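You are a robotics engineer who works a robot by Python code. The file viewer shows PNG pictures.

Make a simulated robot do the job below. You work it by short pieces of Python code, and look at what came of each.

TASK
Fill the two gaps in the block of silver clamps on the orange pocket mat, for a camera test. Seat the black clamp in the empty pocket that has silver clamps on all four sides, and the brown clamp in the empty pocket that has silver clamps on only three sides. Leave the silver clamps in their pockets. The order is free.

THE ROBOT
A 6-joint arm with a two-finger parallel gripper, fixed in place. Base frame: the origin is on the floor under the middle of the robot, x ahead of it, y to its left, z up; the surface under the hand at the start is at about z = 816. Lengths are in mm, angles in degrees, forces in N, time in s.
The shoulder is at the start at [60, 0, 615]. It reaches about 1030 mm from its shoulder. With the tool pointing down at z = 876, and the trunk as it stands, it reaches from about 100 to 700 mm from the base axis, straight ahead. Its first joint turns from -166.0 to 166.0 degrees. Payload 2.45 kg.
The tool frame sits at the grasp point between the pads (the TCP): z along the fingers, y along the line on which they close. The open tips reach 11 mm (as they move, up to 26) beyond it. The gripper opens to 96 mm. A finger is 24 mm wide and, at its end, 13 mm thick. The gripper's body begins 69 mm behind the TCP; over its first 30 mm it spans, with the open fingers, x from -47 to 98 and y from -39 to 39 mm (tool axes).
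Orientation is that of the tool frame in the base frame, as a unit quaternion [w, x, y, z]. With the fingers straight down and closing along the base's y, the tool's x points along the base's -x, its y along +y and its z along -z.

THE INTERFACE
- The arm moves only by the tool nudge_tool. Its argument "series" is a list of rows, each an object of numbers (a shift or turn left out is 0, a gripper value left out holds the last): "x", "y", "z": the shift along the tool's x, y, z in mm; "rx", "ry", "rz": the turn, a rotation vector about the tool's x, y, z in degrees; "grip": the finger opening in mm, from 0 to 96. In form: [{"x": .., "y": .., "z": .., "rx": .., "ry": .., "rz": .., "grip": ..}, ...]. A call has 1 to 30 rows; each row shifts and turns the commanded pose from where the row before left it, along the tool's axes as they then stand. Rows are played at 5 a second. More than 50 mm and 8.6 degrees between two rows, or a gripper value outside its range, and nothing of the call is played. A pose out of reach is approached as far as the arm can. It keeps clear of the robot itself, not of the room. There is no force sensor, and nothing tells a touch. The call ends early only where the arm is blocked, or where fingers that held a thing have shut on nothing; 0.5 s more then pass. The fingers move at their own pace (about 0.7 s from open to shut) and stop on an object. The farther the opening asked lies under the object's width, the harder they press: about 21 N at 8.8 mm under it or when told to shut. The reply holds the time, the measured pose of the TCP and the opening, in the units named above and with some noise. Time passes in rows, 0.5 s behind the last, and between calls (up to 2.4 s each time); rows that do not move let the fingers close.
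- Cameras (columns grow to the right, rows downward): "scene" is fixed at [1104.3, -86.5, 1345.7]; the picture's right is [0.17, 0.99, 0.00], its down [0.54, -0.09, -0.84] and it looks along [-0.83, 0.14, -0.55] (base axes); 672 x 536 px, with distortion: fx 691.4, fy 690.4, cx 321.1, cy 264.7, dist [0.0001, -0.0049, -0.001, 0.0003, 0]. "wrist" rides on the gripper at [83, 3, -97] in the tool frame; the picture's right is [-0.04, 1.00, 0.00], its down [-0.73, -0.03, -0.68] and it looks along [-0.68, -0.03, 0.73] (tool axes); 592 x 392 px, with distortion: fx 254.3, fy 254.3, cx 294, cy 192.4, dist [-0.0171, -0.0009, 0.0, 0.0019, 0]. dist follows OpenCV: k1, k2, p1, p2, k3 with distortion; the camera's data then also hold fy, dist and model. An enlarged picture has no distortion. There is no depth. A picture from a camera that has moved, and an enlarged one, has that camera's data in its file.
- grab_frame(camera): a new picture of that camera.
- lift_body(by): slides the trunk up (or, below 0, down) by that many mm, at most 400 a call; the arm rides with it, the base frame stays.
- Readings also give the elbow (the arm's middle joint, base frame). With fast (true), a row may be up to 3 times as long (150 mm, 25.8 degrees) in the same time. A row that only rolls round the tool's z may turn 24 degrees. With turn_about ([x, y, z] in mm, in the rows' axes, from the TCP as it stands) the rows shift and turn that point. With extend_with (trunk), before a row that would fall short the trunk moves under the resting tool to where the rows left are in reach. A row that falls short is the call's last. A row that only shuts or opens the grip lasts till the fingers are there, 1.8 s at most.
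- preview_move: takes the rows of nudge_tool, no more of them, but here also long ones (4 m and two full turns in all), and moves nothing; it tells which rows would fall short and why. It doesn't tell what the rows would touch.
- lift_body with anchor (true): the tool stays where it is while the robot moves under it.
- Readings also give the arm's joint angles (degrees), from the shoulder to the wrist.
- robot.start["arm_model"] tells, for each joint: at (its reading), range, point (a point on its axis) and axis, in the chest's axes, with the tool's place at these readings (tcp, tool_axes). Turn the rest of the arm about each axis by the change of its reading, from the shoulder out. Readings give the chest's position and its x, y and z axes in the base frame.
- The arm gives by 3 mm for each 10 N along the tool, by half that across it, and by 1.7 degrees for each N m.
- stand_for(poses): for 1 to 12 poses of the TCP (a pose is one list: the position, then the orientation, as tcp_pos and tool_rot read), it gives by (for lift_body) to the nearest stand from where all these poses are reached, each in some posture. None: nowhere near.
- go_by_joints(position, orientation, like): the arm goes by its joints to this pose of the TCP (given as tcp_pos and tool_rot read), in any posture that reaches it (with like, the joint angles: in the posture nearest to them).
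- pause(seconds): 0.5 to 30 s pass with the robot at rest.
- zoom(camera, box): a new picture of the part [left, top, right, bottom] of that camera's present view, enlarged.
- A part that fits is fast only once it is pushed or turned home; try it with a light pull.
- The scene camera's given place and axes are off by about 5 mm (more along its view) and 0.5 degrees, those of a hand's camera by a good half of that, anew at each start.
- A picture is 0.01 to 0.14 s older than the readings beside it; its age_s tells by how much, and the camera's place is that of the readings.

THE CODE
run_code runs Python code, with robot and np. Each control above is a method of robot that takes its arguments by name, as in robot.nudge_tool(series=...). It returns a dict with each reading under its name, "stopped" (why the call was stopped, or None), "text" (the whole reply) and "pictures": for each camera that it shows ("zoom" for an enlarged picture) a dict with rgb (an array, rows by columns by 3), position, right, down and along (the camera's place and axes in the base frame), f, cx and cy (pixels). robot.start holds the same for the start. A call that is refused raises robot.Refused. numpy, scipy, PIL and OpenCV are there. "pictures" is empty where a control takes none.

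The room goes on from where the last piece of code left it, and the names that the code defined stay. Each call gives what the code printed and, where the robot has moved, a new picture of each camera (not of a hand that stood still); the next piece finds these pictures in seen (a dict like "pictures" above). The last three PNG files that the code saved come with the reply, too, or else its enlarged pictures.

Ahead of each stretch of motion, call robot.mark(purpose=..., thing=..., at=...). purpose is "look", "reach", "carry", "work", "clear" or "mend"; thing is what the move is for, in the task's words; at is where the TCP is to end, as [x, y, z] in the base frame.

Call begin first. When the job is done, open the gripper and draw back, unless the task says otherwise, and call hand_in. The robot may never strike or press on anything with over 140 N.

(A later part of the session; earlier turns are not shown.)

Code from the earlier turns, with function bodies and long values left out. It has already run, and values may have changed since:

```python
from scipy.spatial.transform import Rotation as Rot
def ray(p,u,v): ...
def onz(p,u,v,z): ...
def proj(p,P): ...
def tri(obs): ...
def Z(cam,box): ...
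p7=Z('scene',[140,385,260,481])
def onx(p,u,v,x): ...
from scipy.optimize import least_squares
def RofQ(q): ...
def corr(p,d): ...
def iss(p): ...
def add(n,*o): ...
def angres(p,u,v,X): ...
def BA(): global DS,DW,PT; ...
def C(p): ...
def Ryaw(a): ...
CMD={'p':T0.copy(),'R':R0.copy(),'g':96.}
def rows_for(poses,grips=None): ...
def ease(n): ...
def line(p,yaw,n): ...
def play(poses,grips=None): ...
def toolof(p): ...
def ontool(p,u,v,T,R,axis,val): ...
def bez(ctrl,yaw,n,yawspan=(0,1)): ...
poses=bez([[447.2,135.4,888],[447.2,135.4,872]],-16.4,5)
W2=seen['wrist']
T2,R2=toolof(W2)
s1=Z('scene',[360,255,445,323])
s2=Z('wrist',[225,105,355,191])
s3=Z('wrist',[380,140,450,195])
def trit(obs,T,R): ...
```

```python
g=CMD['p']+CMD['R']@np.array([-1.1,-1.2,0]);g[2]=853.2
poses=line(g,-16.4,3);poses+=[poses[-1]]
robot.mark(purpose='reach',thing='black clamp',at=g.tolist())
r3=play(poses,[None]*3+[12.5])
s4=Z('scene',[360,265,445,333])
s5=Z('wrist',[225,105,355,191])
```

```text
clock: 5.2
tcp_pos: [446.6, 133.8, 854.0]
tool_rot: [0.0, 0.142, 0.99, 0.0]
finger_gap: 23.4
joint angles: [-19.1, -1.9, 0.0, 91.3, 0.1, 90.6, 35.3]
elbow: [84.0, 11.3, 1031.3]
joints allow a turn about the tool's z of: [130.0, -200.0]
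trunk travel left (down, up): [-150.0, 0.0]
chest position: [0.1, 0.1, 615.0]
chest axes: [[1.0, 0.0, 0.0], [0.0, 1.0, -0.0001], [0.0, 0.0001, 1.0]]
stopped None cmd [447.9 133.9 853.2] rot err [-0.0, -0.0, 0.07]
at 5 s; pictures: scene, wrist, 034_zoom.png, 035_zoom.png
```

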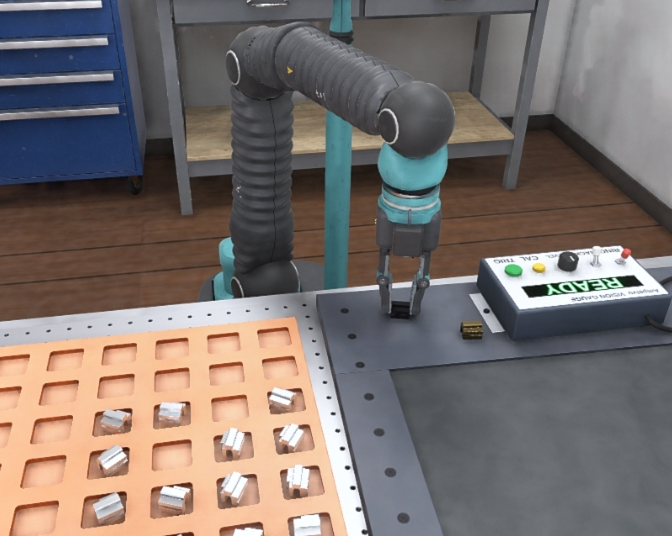

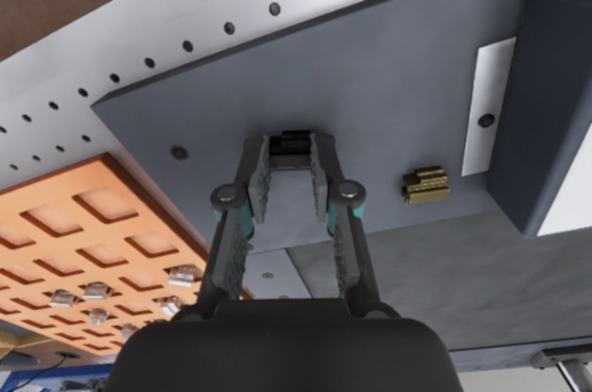

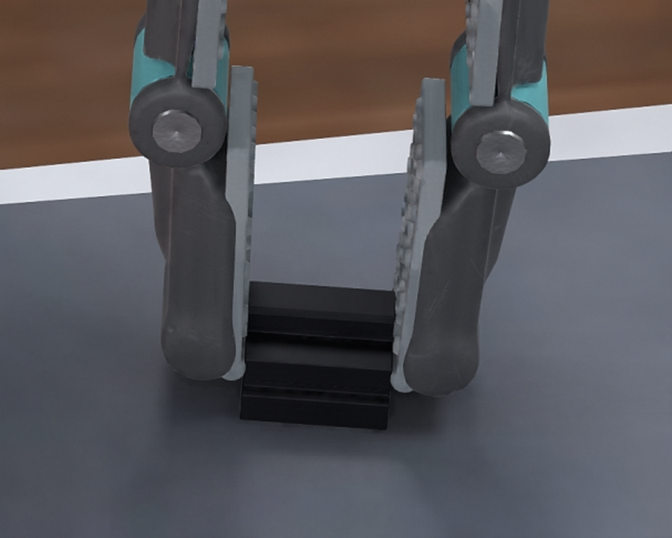

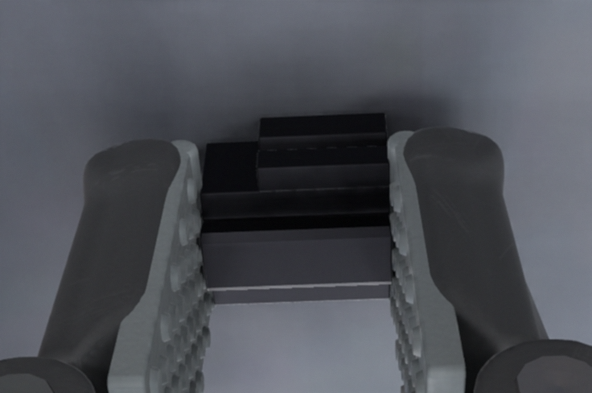

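```python
W3=seen['wrist'];T3,R3=toolof(W3);print(T3)
print('held rail foot',[R3.T@(onz(C(s5),*uv,820.7)-T3) for uv in [(260,119),(384,114)]])
print(trit([(s4,244,361),(s5,214,304)],T3,R3),trit([(s4,391,371),(s5,390,297)],T3,R3))
poses=bez([[447.9,133.9,925],[480,85,915],[590,-95,910],[621.3,-143.7,915],[621.3,-143.7,862]],0,15,(0.08,0.85))
for p,_ in poses: print(p)
print(robot.preview_move(series=rows_for(poses))['text'])
robot.mark(purpose='carry',thing='black clamp',at=[621.3,-143.7,839.5])
r4=play(poses)
s6=Z('scene',[120,395,235,487])
s7=Z('wrist',[215,75,365,185])
```

```text
[447.  134.9 855.7]
held rail foot [array([ 9.6, -4.5, 35. ]), array([ 9.7, 11. , 35. ])]
(array([454. , 121.1, 832. ]), array([-10.6, -11.3,  23.7]), [0.36, 0.36]) (array([460.2, 143. , 831.9]), array([-10.5,  11.5,  23.8]), [0.24, 0.24])
[448.  133.9 857.3]
[448.8 132.6 869.5]
[453.6 125.  887. ]
[465.6 106.  900.5]
[482.3  79.5 907.5]
[501.4  48.9 910.7]
[521.9  15.9 911.6]
[542.8 -17.8 911. ]
[563.3 -50.7 909.2]
[582.3 -81.4 906. ]
[ 599.1 -108.2  900.7]
[ 612.3 -129.4  891.8]
[ 619.6 -141.1  878. ]
[ 621.2 -143.6  866.1]
[ 621.3 -143.7  862. ]
every row is in reach
clock: 8.5
tcp_pos: [623.5, -143.6, 863.2]
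tool_rot: [-0.001, 0.0, 1.0, -0.002]
finger_gap: 23.4
joint angles: [14.2, 24.6, 0.0, 55.1, -0.3, 100.3, -14.2]
elbow: [260.1, -50.4, 977.3]
joints allow a turn about the tool's z of: [180.0, -150.0]
trunk travel left (down, up): [-150.0, 0.0]
chest position: [0.2, -0.0, 615.0]
chest axes: [[1.0, 0.0, -0.0001], [0.0, 1.0, 0.0], [0.0001, 0.0, 1.0]]
stopped None cmd [ 621.3 -143.7  862. ] rot err [-0.23, 0.11, -0.0]
at 8 s; pictures: scene, wrist, 039_zoom.png, 040_zoom.png
```

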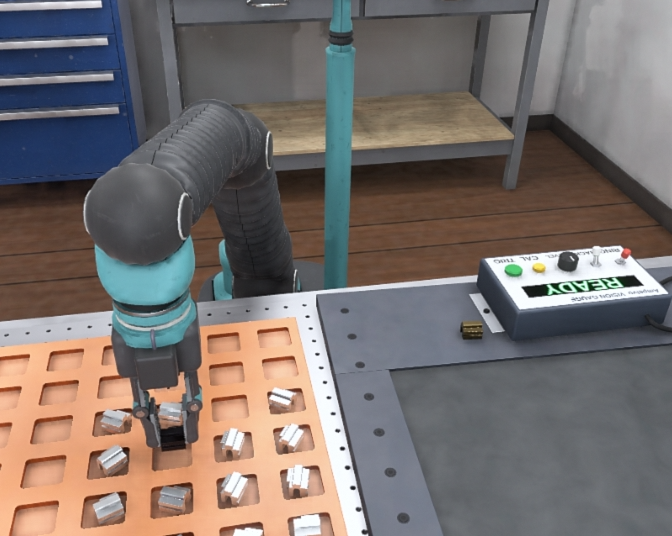

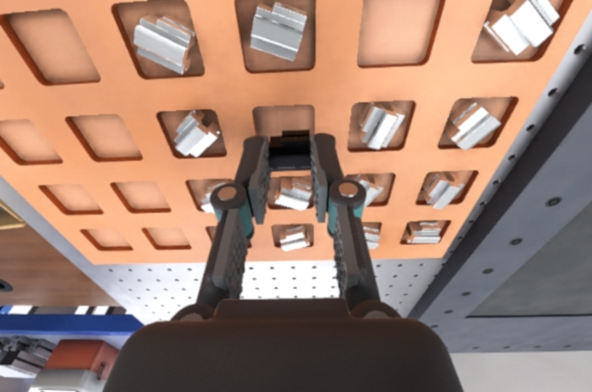

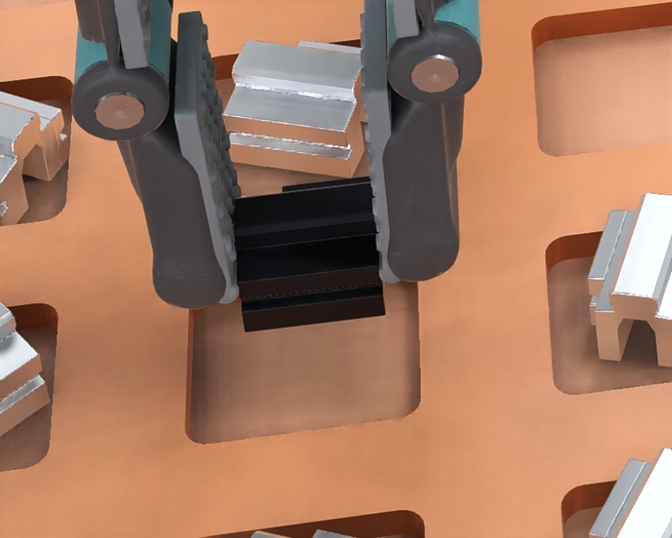

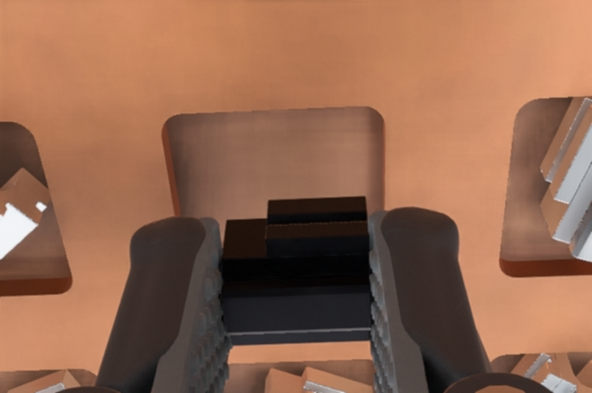

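```python
W4=seen['wrist'];T4,R4=toolof(W4);print(T4)
s8=Z('wrist',[340,0,460,80])
print('pocket near corners wrist',onz(C(s7),160,115,812.5),onz(C(s7),384,106,812.5))
print('clamp far foot scene',[T4+R4@ontool(s6,*uv,T4,R4,0,-10.5) for uv in [(246,331),(385,314)]])
print('kn',ontool(s6,119,112,T4,R4,0,-13.7),ontool(s6,435,74,T4,R4,0,-13.7))
print('rail foot',[ontool(s7,*uv,T4,R4,2,35) for uv in [(268,200),(366,197)]])
print(proj(C(s8),[[584.4,-64.1,812.5],[584.3,-102.6,812.5]]))
```

```text
[ 623.  -144.   863.3]
pocket near corners wrist [ 605.2 -167.   812.5] [ 605.3 -129.4  812.5]
clamp far foot scene [array([ 633.4, -150.8,  831.6]), array([ 633.5, -128.4,  831.5])]
kn [-13.7 -19.5 -23.9] [-13.7  28.9 -24.3]
rail foot [array([ 9.7, -4.6, 35. ]), array([ 9.6, 11.2, 35. ])]
[[476.8 302.1]
 [126.9 317.5]]
at 8 s; pictures: 042_zoom.png
```

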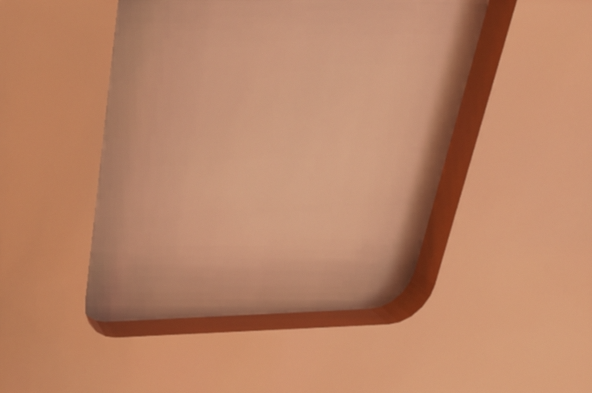

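```python
print('kn at grasp',ontool(s4,177,131,T3,R3,0,-13.7),ontool(s4,501,152,T3,R3,0,-13.7))
def localcam(p,obs,T,R):
    # small turn of the scene camera so the knuckles fall where the tool says they are
    def f(x):
        c=corr(C(p),np.r_[0,0,0,x,0]);r=[]
        for u,v,a in obs: r+=angres(c,u,v,T+R@np.array(a))
        return np.array(r)*1e3
    s=least_squares(f,[0,0]);print('res',np.round(s.fun,2).tolist());return np.r_[0,0,0,s.x,0]
KN=[(-13.7,-24.3,-20.6),(-13.7,24.3,-20.6)]
d4=localcam(s6,[(119,112,KN[0]),(435,74,KN[1])],T4,R4)
d3=localcam(s4,[(177,131,KN[0]),(501,152,KN[1])],T3,R3)
L7=corr(C(p7),d4)
for a,(p,b) in [((70,328),(s7,(160,115))),((289,301),(s7,(384,106))),((405,208),(s8,(82,338))),((612,183),(s8,(426,322)))]:
    X,e=tri([(L7,*a),(C(p),*b)]);print(X,R4.T@(X-T4),e)
def ont(c,u,v,T,R,axis,val):
    o,d=ray(c,u,v);o=R.T@(o-T);d=R.T@d;return o+d*(val-o[axis])/d[axis]
print('foot now',[ont(corr(C(s6),d4),*uv,T4,R4,0,-10.5) for uv in [(246,331),(385,314)]])
print('foot at grasp',[ont(corr(C(s4),d3),*uv,T3,R3,0,-10.5) for uv in [(240,418),(386,429)]])
print('tips now',[ont(corr(C(s6),d4),*uv,T4,R4,0,-11.5) for uv in [(228,303),(392,283)]])
```

```text
kn at grasp [-13.7 -23.7 -20.8] [-13.7  24.7 -20.9]
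res [-0.01, -0.24, 0.01, 0.24]
res [-0.14, -0.06, 0.14, 0.06]
[ 605.9 -167.6  811. ] [ 16.9 -23.4  52.4] [0.36, 0.36]
[ 606.  -129.2  811. ] [17.  15.  52.3] [0.05, 0.05]
[ 586.7 -107.3  811.1] [36.3 36.8 52. ] [0.27, 0.27]
[586.7 -68.8 811.2] [36.4 75.3 51.8] [0.37, 0.37]
foot now [array([-10.5, -11.6,  35.6]), array([-10.5,  10.9,  35.6])]
foot at grasp [array([-10.5, -11.4,  35.3]), array([-10.5,  11.3,  35.4])]
tips now [array([-11.5, -13.5,  27.4]), array([-11.5,  12.9,  27.4])]
at 8 s; pictures: none, as the robot has not moved
```

```python
g=[622.4,-148.0,838.0]
poses=bez([[622.4,-148.0,856],g],0,5)
robot.mark(purpose='carry',thing='black clamp',at=g)
r5=play(poses)
s9=Z('scene',[120,405,235,497])
s10=Z('wrist',[215,90,365,200])
T5,R5=toolof(s10);print(T5)
```

```text
clock: 9.6
tcp_pos: [623.2, -149.6, 840.1]
tool_rot: [0.0, 0.002, 1.0, -0.002]
finger_gap: 23.4
joint angles: [14.7, 23.8, 0.0, 59.8, -0.1, 96.2, -14.6]
elbow: [258.2, -51.6, 976.6]
joints allow a turn about the tool's z of: [180.0, -150.0]
trunk travel left (down, up): [-150.0, 0.0]
chest position: [0.1, 0.1, 615.2]
chest axes: [[1.0, 0.0, 0.0001], [0.0, 1.0, -0.0001], [-0.0001, 0.0001, 1.0]]
stopped None cmd [ 622.4 -148.   838. ] rot err [-0.23, -0.0, -0.23]
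[ 624.5 -148.7  841.2]
at 10 s; pictures: scene, wrist, 044_zoom.png, 045_zoom.png
```

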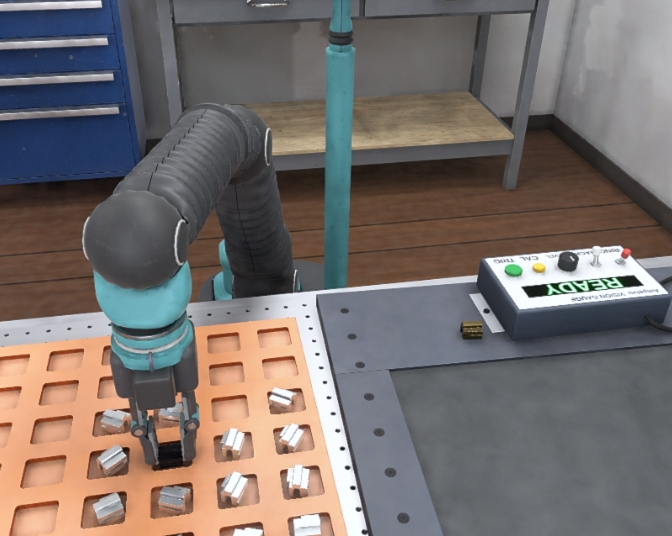

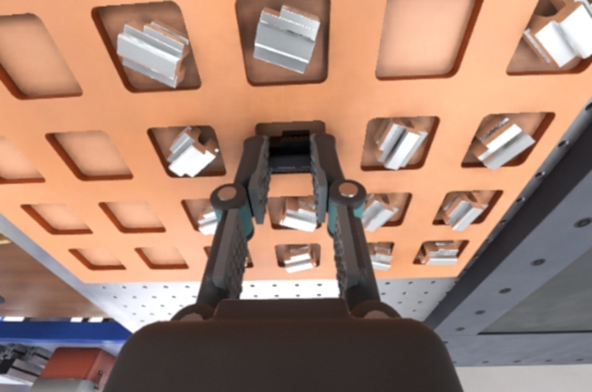

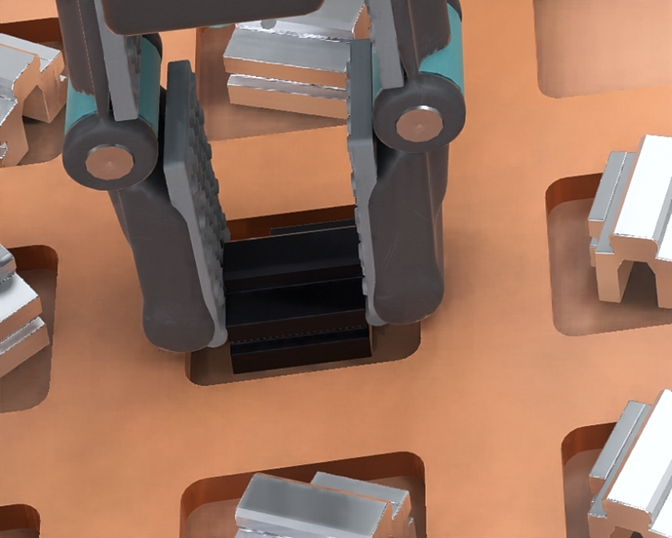

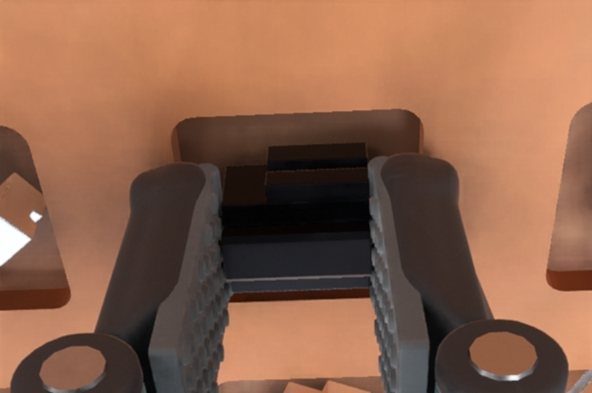

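```python
d5=localcam(s9,[(110,162,KN[0]),(420,123,KN[1])],T5,R5)
L7=corr(C(p7),d5)
for a,(p,b) in [((70,328),(s10,(168,119))),((289,301),(s10,(422,109)))]:
    X,e=tri([(L7,*a),(C(p),*b)]);print(X,R5.T@(X-T5),e)
print('foot now',[ont(corr(C(s9),d5),*uv,T5,R5,0,-10.5) for uv in [(234,374),(371,356)]])
print('scene descent',onx(C(s6),246,331,633.4),onx(C(s9),234,374,633.4))
s11=Z('scene',[453,315,491,345])
```

```text
res [-0.12, -0.27, 0.12, 0.26]
[ 606.6 -167.9  811.5] [ 17.8 -19.1  29.8] [0.28, 0.28]
[ 606.7 -129.5  811.5] [17.9 19.3 29.7] [0.07, 0.07]
foot now [array([-10.5, -11.9,  35.9]), array([-10.5,  10.7,  35.7])]
scene descent [ 633.4 -150.8  831.7] [ 633.4 -155.6  807.9]
at 10 s; pictures: 047_zoom.png
```

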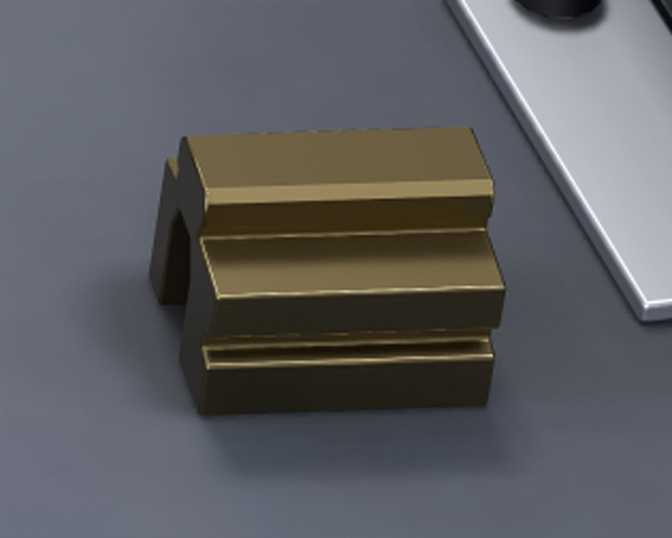

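```python
robot.mark(purpose='clear',thing='black clamp',at=[622.4,-148,868])
poses=[(CMD['p'].copy(),CMD['R'].copy())]+line([622.4,-148,868],0,3)
r6=play(poses,[36,None,None,None])
assert r6['stopped'] is None and r6['finger_gap']>33
poses=bez([[618,-135,905],[560,30,910],[500.3,207.6,915],[500.3,207.6,873]],-6.4,15,(0.05,0.85))
for p,_ in poses: print(p)
robot.mark(purpose='reach',thing='brown clamp',at=[500.3,207.6,853.4])
r7=play(poses)
t1=Z('scene',[432,275,517,343])
t2=Z('wrist',[225,105,355,191])
t3=Z('scene',[120,385,260,497])
T7,R7=toolof(t2);print(T7)
```

```text
clock: 11.2
tcp_pos: [622.1, -148.6, 867.7]
tool_rot: [0.0, 0.002, 1.0, -0.001]
finger_gap: 35.7
joint angles: [14.7, 25.0, 0.0, 53.5, -0.1, 101.4, -14.6]
elbow: [264.6, -52.4, 977.2]
joints allow a turn about the tool's z of: [180.0, -150.0]
trunk travel left (down, up): [-150.0, 0.0]
chest position: [0.1, -0.0, 615.0]
chest axes: [[1.0, 0.0, 0.0], [0.0, 1.0, 0.0], [0.0, 0.0, 1.0]]
stopped None cmd [ 622.4 -148.   868. ] rot err [-0.11, -0.0, -0.23]
[ 621.7 -146.   871.7]
[ 618.5 -136.7  879.6]
[ 612.2 -118.7  887.2]
[603.4 -93.3 893.5]
[592.6 -62.2 898.4]
[580.4 -26.8 902. ]
[567.3  11.3 904.3]
[553.9  50.2 905.3]
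[540.8  88.3 905. ]
[528.7 123.9 903.1]
[518.  155.3 899.6]
[509.3 180.8 894.2]
[503.2 198.9 886.4]
[500.5 206.9 877.2]
[500.3 207.6 873. ]
clock: 14.5
tcp_pos: [499.3, 208.7, 873.7]
tool_rot: [-0.001, 0.053, 0.999, -0.002]
finger_gap: 35.7
joint angles: [-25.4, 9.6, 0.0, 74.9, -0.1, 95.8, 31.5]
elbow: [161.4, 47.1, 1015.9]
joints allow a turn about the tool's z of: [140.0, -200.0]
trunk travel left (down, up): [-150.0, 0.0]
chest position: [0.2, 0.1, 615.0]
chest axes: [[1.0, 0.0, -0.0001], [0.0, 1.0, -0.0002], [0.0001, 0.0002, 1.0]]
stopped None cmd [500.3 207.6 873. ] rot err [-0.22, 0.13, 0.33]
[500.6 208.2 874.8]
at 15 s; pictures: scene, wrist, 050_zoom.png, 051_zoom.png, 052_zoom.png
```

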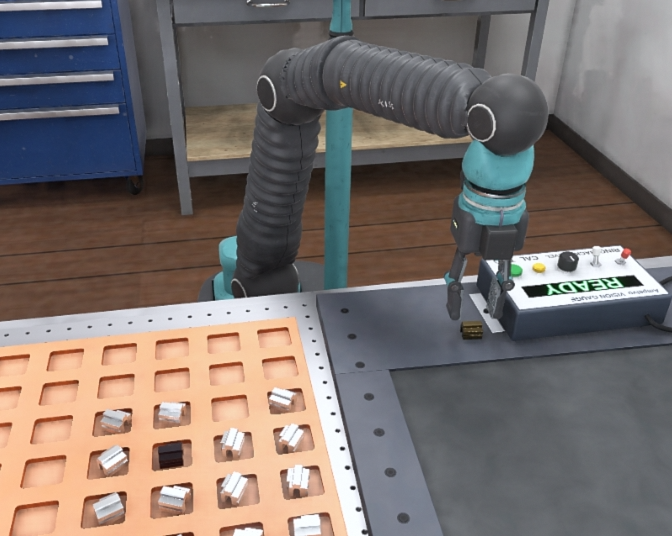

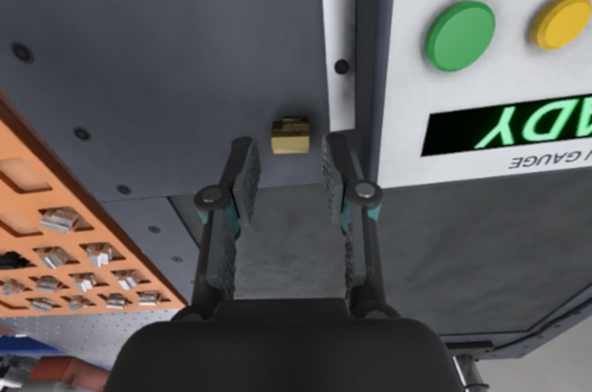

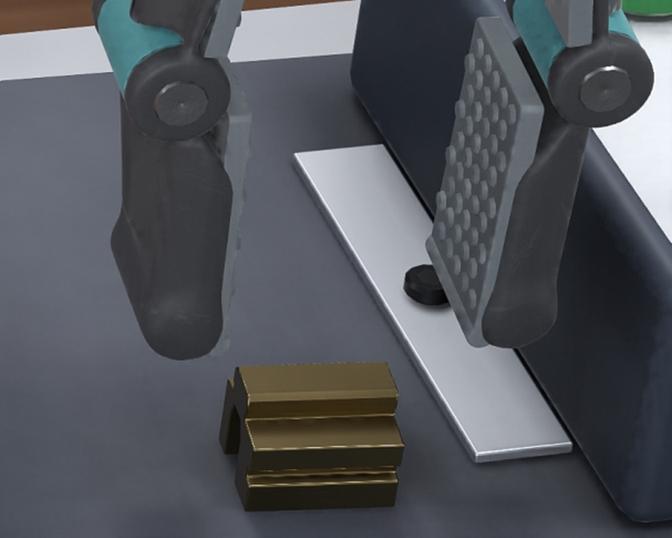

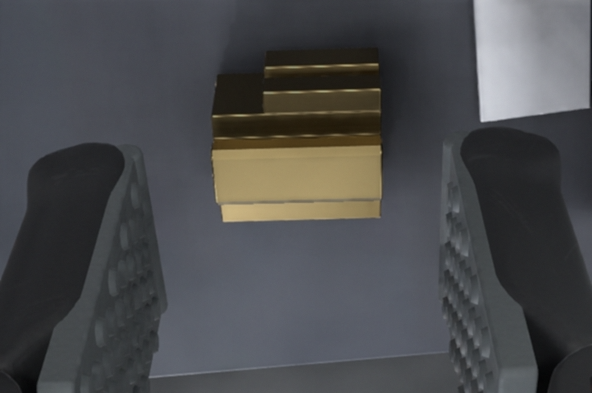

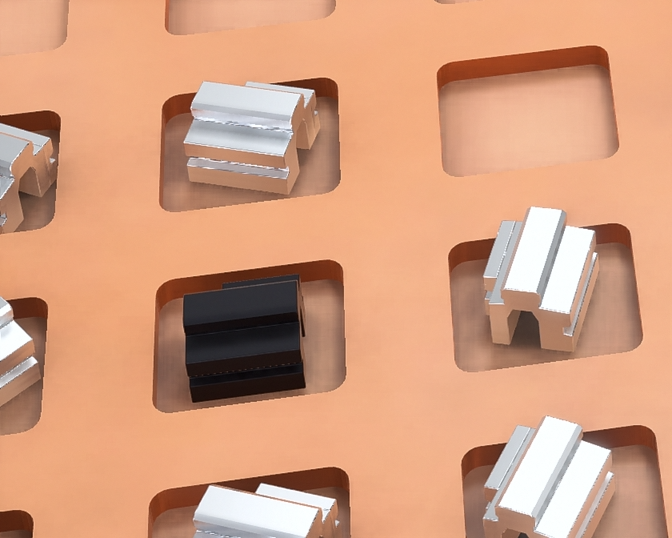

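```python
d7=localcam(t1,[(180,104,(-13.7,-30.5,-21)),(606,90,(-13.7,30.5,-21))],T7,R7)
L=corr(C(t1),d7)
for a,b in [((239,368),(213,160)),((386,363),(382,155)),((248,394),(217,204)),((397,389),(381,199)),((253,450),(223,222)),((403,445),(380,217))]:
    X,e=tri([(L,*a),(C(t2),*b)]);print(X,R7.T@(X-T7),e)
print('box label corner',R7.T@(onz(C(seen['wrist']),379,188,865.4)-T7))
```

```text
res [0.28, 0.0, -0.29, -0.0]
[497.9 197.  835.5] [  1.4 -11.4  39.3] [0.21, 0.21]
[500.5 219.3 835.5] [ 1.3 11.1 39.3] [0.18, 0.18]
[504.5 196.1 835.8] [ -5.2 -11.6  39. ] [0.12, 0.12]
[507.1 218.4 835.8] [-5.4 10.9 39. ] [0.19, 0.19]
[511.  195.2 830.5] [-11.8 -11.7  44.3] [0.1, 0.1]
[513.6 217.7 830.4] [-11.9  10.9  44.4] [0.13, 0.13]
box label corner [-13.1  48.1   9.2]
at 15 s; pictures: none, as the robot has not moved
```

```python
g=CMD['p']+CMD['R']@np.array([-1.8,-0.2,0]);g[2]=852.8
poses=line(g,-6.6,3);poses+=[poses[-1]]
robot.mark(purpose='reach',thing='brown clamp',at=g.tolist())
r8=play(poses,[None]*3+[12.5])
t4=Z('scene',[432,282,517,350])
t5=Z('wrist',[225,105,355,191])
T8,R8=toolof(t5);print(T8)
```

```text
clock: 16.2
tcp_pos: [502.5, 209.3, 853.9]
tool_rot: [0.0, 0.057, 0.998, -0.001]
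finger_gap: 23.4
joint angles: [-25.2, 9.4, 0.0, 78.2, 0.0, 92.6, 31.8]
elbow: [155.6, 45.4, 1018.4]
joints allow a turn about the tool's z of: [140.0, -200.0]
trunk travel left (down, up): [-150.0, 0.0]
chest position: [0.1, 0.1, 615.0]
chest axes: [[1.0, 0.0, -0.0001], [0.0, 1.0, -0.0002], [0.0001, 0.0002, 1.0]]
stopped None cmd [502.1 207.2 852.8] rot err [-0.11, 0.01, 0.06]
[503.2 207.9 854. ]
at 16 s; pictures: scene, wrist, 055_zoom.png, 056_zoom.png
```

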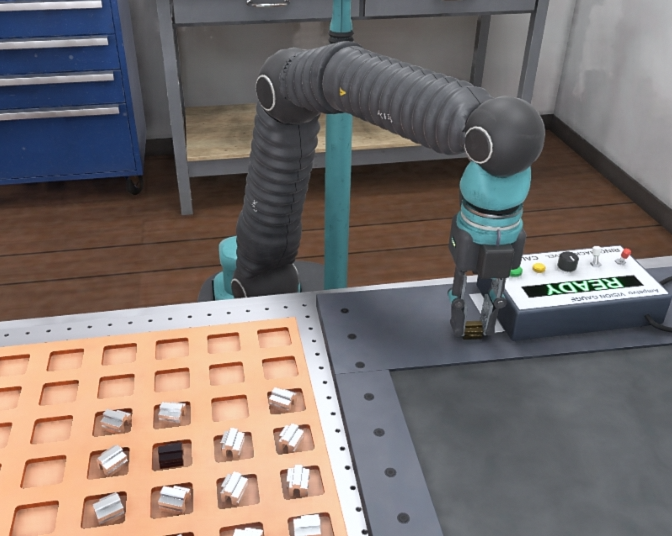

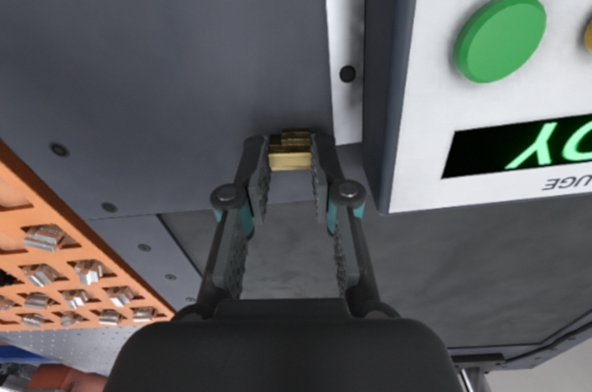

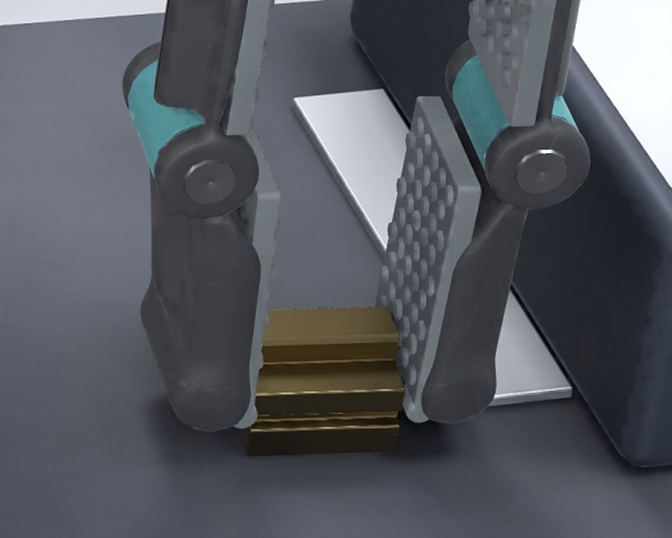

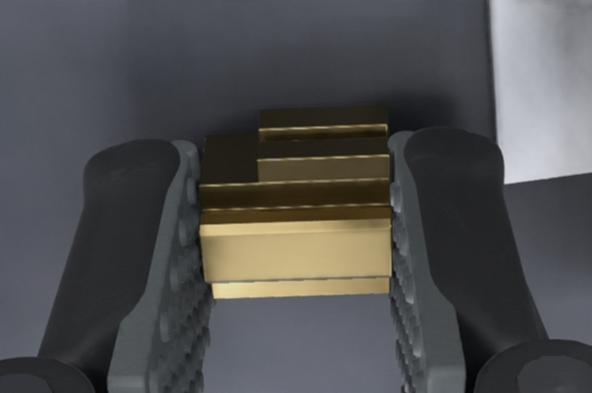

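```python
d8=localcam(t4,[(210,181,KN[0]),(541,172,KN[1])],T8,R8)
for a,b in [((257,394),(214,298)),((403,389),(388,292))]:
    X,e=tri([(corr(C(t4),d8),*a),(C(t5),*b)]);print(X,R8.T@(X-T8),e)
poses=bez([[502.1,205,920],[514,155,910],[557,-40,905],[568,-87.4,912],[568,-87.4,862]],0,14,(0.08,0.85))
for p,_ in poses: print(p)
robot.mark(purpose='carry',thing='brown clamp',at=[568,-87.4,838.3])
r9=play(poses)
t6=Z('scene',[170,345,285,437])
t7=Z('wrist',[215,75,365,185])
T9,R9=toolof(t7);print(T9)
```

```text
res [-0.2, 0.05, 0.21, -0.05]
[510.8 195.8 831.2] [ -9.  -11.1  22.8] [0.34, 0.34]
[513.3 217.8 831.1] [-9.  11.1 22.8] [0.17, 0.17]
[502.1 207.  857.2]
[502.5 204.8 869.9]
[504.9 193.9 887.2]
[510.3 169.6 899. ]
[517.5 137.7 904.6]
[525.6 101.7 906.8]
[534.1  63.6 907.1]
[542.6  25.6 906. ]
[550.7 -10.4 903.7]
[557.9 -42.6 899.5]
[563.7 -68.6 892. ]
[567.2 -83.9 878.8]
[568.  -87.2 866.4]
[568.  -87.4 862. ]
clock: 19.6
tcp_pos: [568.9, -87.5, 862.5]
tool_rot: [-0.002, -0.002, 1.0, -0.002]
finger_gap: 23.4
joint angles: [9.6, 13.7, 0.0, 71.2, -0.2, 95.1, -9.8]
elbow: [197.8, -21.5, 1010.2]
joints allow a turn about the tool's z of: [180.0, -160.0]
trunk travel left (down, up): [-150.0, 0.0]
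chest position: [0.2, -0.0, 615.0]
chest axes: [[1.0, 0.0, -0.0001], [0.0, 1.0, 0.0], [0.0001, 0.0, 1.0]]
stopped None cmd [568.  -87.4 862. ] rot err [-0.23, 0.23, 0.23]
[570.2 -87.6 863. ]
at 20 s; pictures: scene, wrist, 059_zoom.png, 060_zoom.png
```

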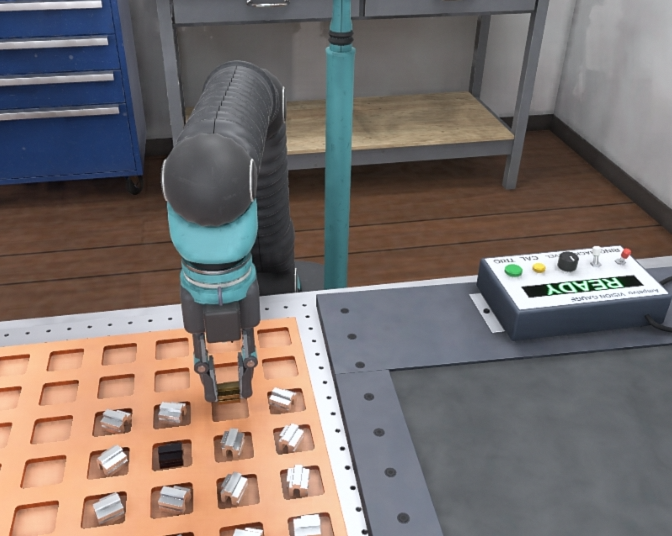

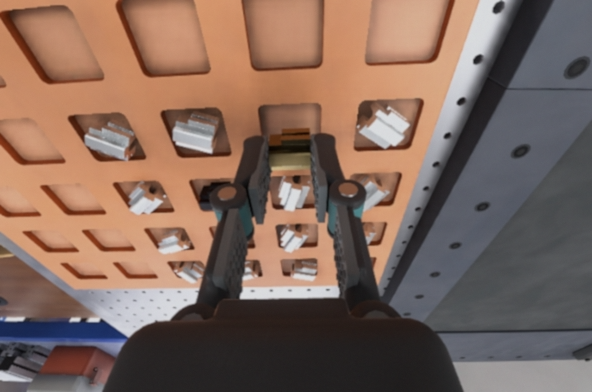

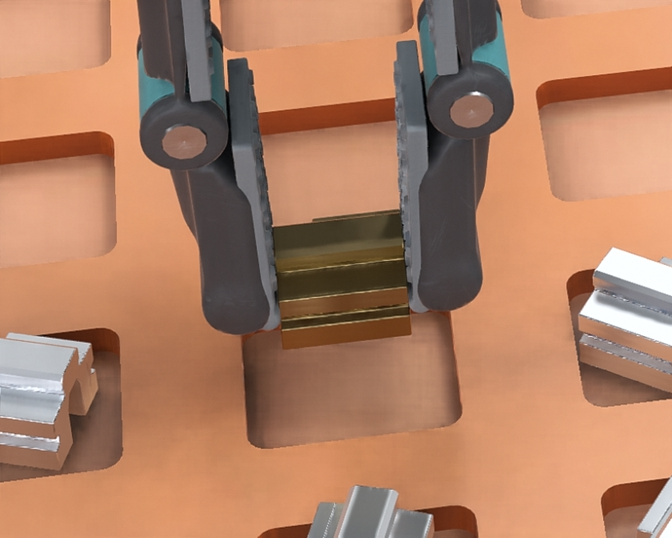

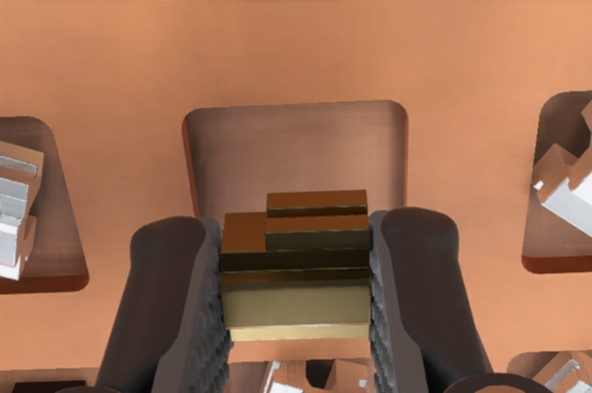

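```python
d9=localcam(t6,[(184,142,KN[0]),(472,109,KN[1])],T9,R9)
L7=corr(C(p7),d9)
for a,b in [((397,74),(180,109)),((597,51),(408,99))]:
    X,e=tri([(L7,*a),(C(t7),*b)]);print(X,R9.T@(X-T9),e)
print('foot now',[ont(corr(C(t6),d9),*uv,T9,R9,0,-9.0) for uv in [(283,349),(411,334)]])
print('foot at grasp',[ont(corr(C(t4),d8),*uv,T8,R8,0,-9.0) for uv in [(247,455),(396,451)]])
```

```text
res [-0.11, -0.16, 0.11, 0.15]
[ 551.6 -107.2  812.4] [ 18.5 -19.4  50.8] [0.14, 0.14]
[551.5 -68.9 812.1] [18.6 18.9 50.9] [0.12, 0.12]
foot now [array([ -9. , -11.6,  34.6]), array([-9. , 11. , 34.6])]
foot at grasp [array([ -9. , -10.8,  34.6]), array([-9. , 11.9, 34.8])]
at 20 s; pictures: none, as the robot has not moved
```

```python
g=[568.0,-87.5,838.7]
robot.mark(purpose='carry',thing='brown clamp',at=g)
r10=play(line(g,0,5))
t8=Z('scene',[170,355,285,447])
t9=Z('wrist',[215,90,365,200])
T10,R10=toolof(t9);print(T10)
```

```text
clock: 20.8
tcp_pos: [567.7, -85.9, 838.7]
tool_rot: [-0.002, -0.002, 1.0, -0.002]
finger_gap: 23.4
joint angles: [9.7, 13.0, 0.0, 75.5, -0.2, 91.5, -9.9]
elbow: [191.8, -24.0, 1011.5]
joints allow a turn about the tool's z of: [180.0, -160.0]
trunk travel left (down, up): [-150.0, 0.0]
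chest position: [0.1, -0.0, 615.0]
chest axes: [[1.0, 0.0, 0.0], [0.0, 1.0, 0.0], [0.0, 0.0, 1.0]]
stopped None cmd [568.  -87.5 838.7] rot err [-0.23, 0.23, 0.23]
[568.2 -86.9 840.4]
at 21 s; pictures: scene, wrist, 063_zoom.png, 064_zoom.png
```

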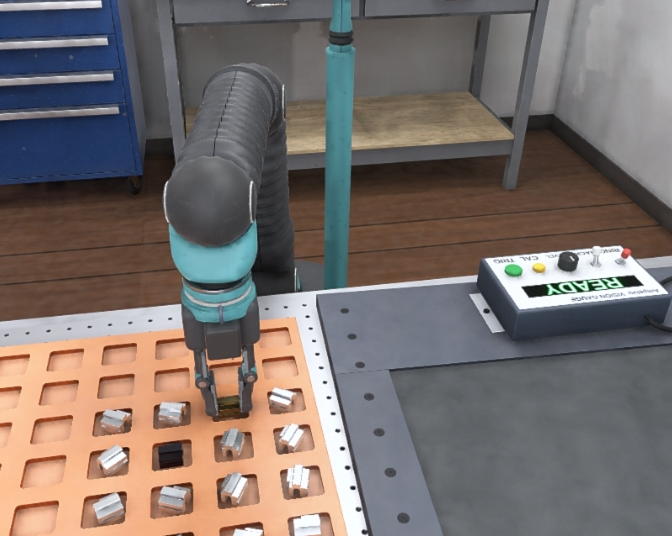

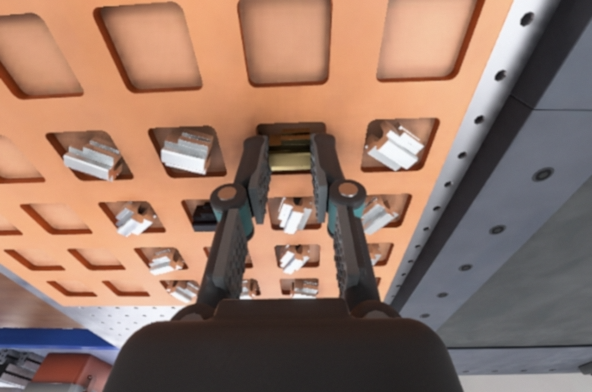

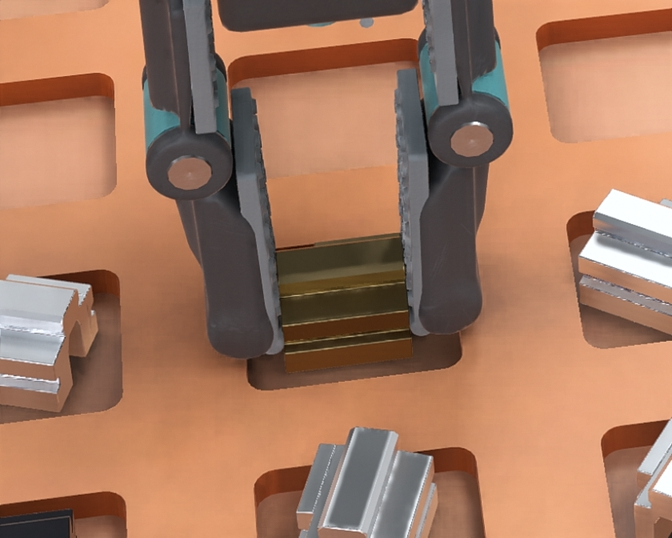

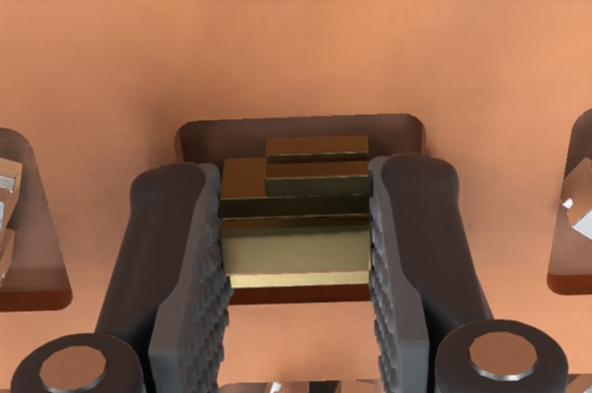

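```python
d10=localcam(t8,[(190,173,KN[0]),(472,139,KN[1])],T10,R10)
L7=corr(C(p7),d10);zs=[]
for a,b in [((397,74),(172,123)),((597,51),(425,113))]:
    X,e=tri([(L7,*a),(C(t9),*b)]);print(X,R10.T@(X-T10),e);zs.append((R10.T@(X-T10))[2])
ft=np.mean([ont(corr(C(t8),d10),*uv,T10,R10,0,-9.0)[2] for uv in [(287,372),(412,357)]])
gap=np.mean(zs)+6.3-ft;print('gap under feet',gap)
if abs(gap)<1.0:
    robot.mark(purpose='clear',thing='brown clamp',at=[568,-87.5,970])
    poses=[(CMD['p'].copy(),CMD['R'].copy())]+line([568,-87.5,970],0,7)
    r11=play(poses,[36,None,None,None,96,None,None,None])
    u1=Z('scene',[140,385,260,481])
    u2=Z('scene',[70,350,340,536])
```

```text
res [-0.13, -0.22, 0.13, 0.22]
[ 550.9 -105.5  811. ] [ 17.3 -18.4  29.6] [0.07, 0.07]
[550.8 -67.2 810.7] [17.3 20.  29.7] [0.25, 0.25]
gap under feet 0.9654777848520126
clock: 23.6
tcp_pos: [568.3, -86.6, 970.0]
tool_rot: [0.002, -0.002, 1.0, -0.002]
finger_gap: 95.8
joint angles: [9.5, 20.7, 0.0, 43.8, -0.2, 115.2, -9.8]
elbow: [240.3, -29.6, 988.8]
joints allow a turn about the tool's z of: [180.0, -160.0]
trunk travel left (down, up): [-150.0, 0.0]
chest position: [0.1, -0.0, 615.0]
chest axes: [[1.0, 0.0, -0.0001], [0.0, 1.0, 0.0], [0.0001, 0.0, 1.0]]
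stopped None cmd [568.  -87.5 970. ] rot err [-0.23, -0.23, 0.23]
at 24 s; pictures: scene, wrist, 067_zoom.png, 068_zoom.png
```

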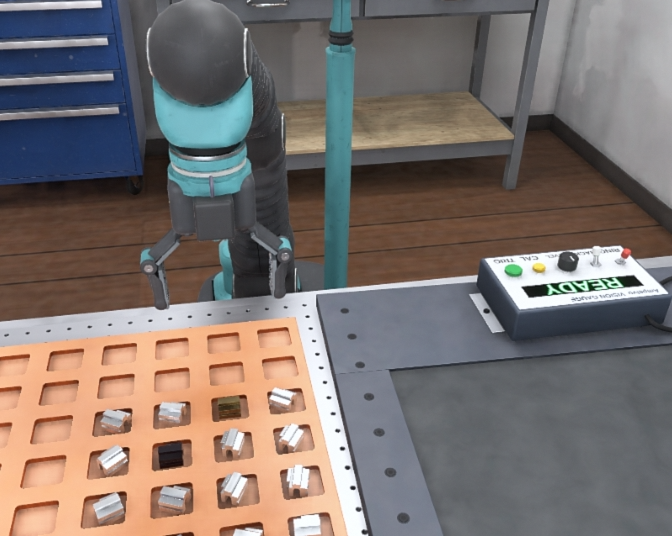

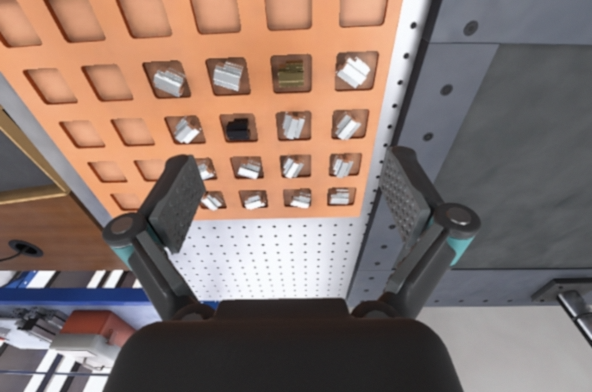

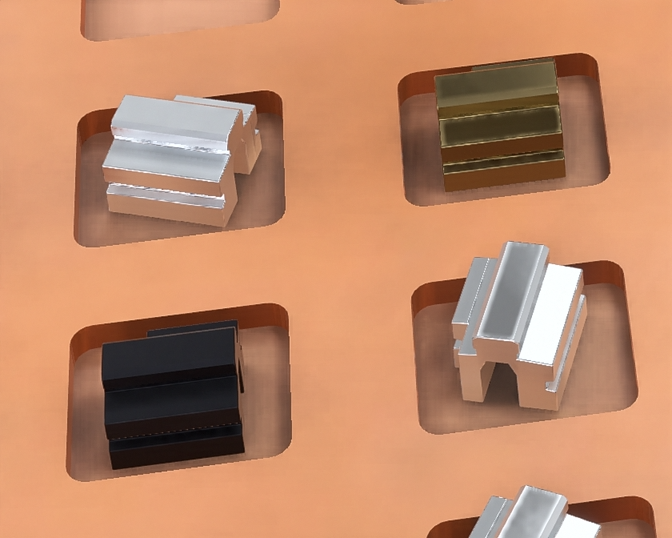

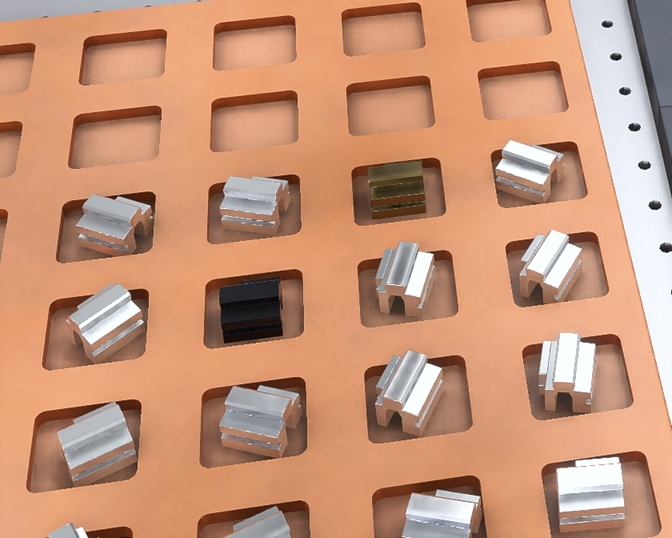

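Request:
hand_in()

```text
Handed in.
```

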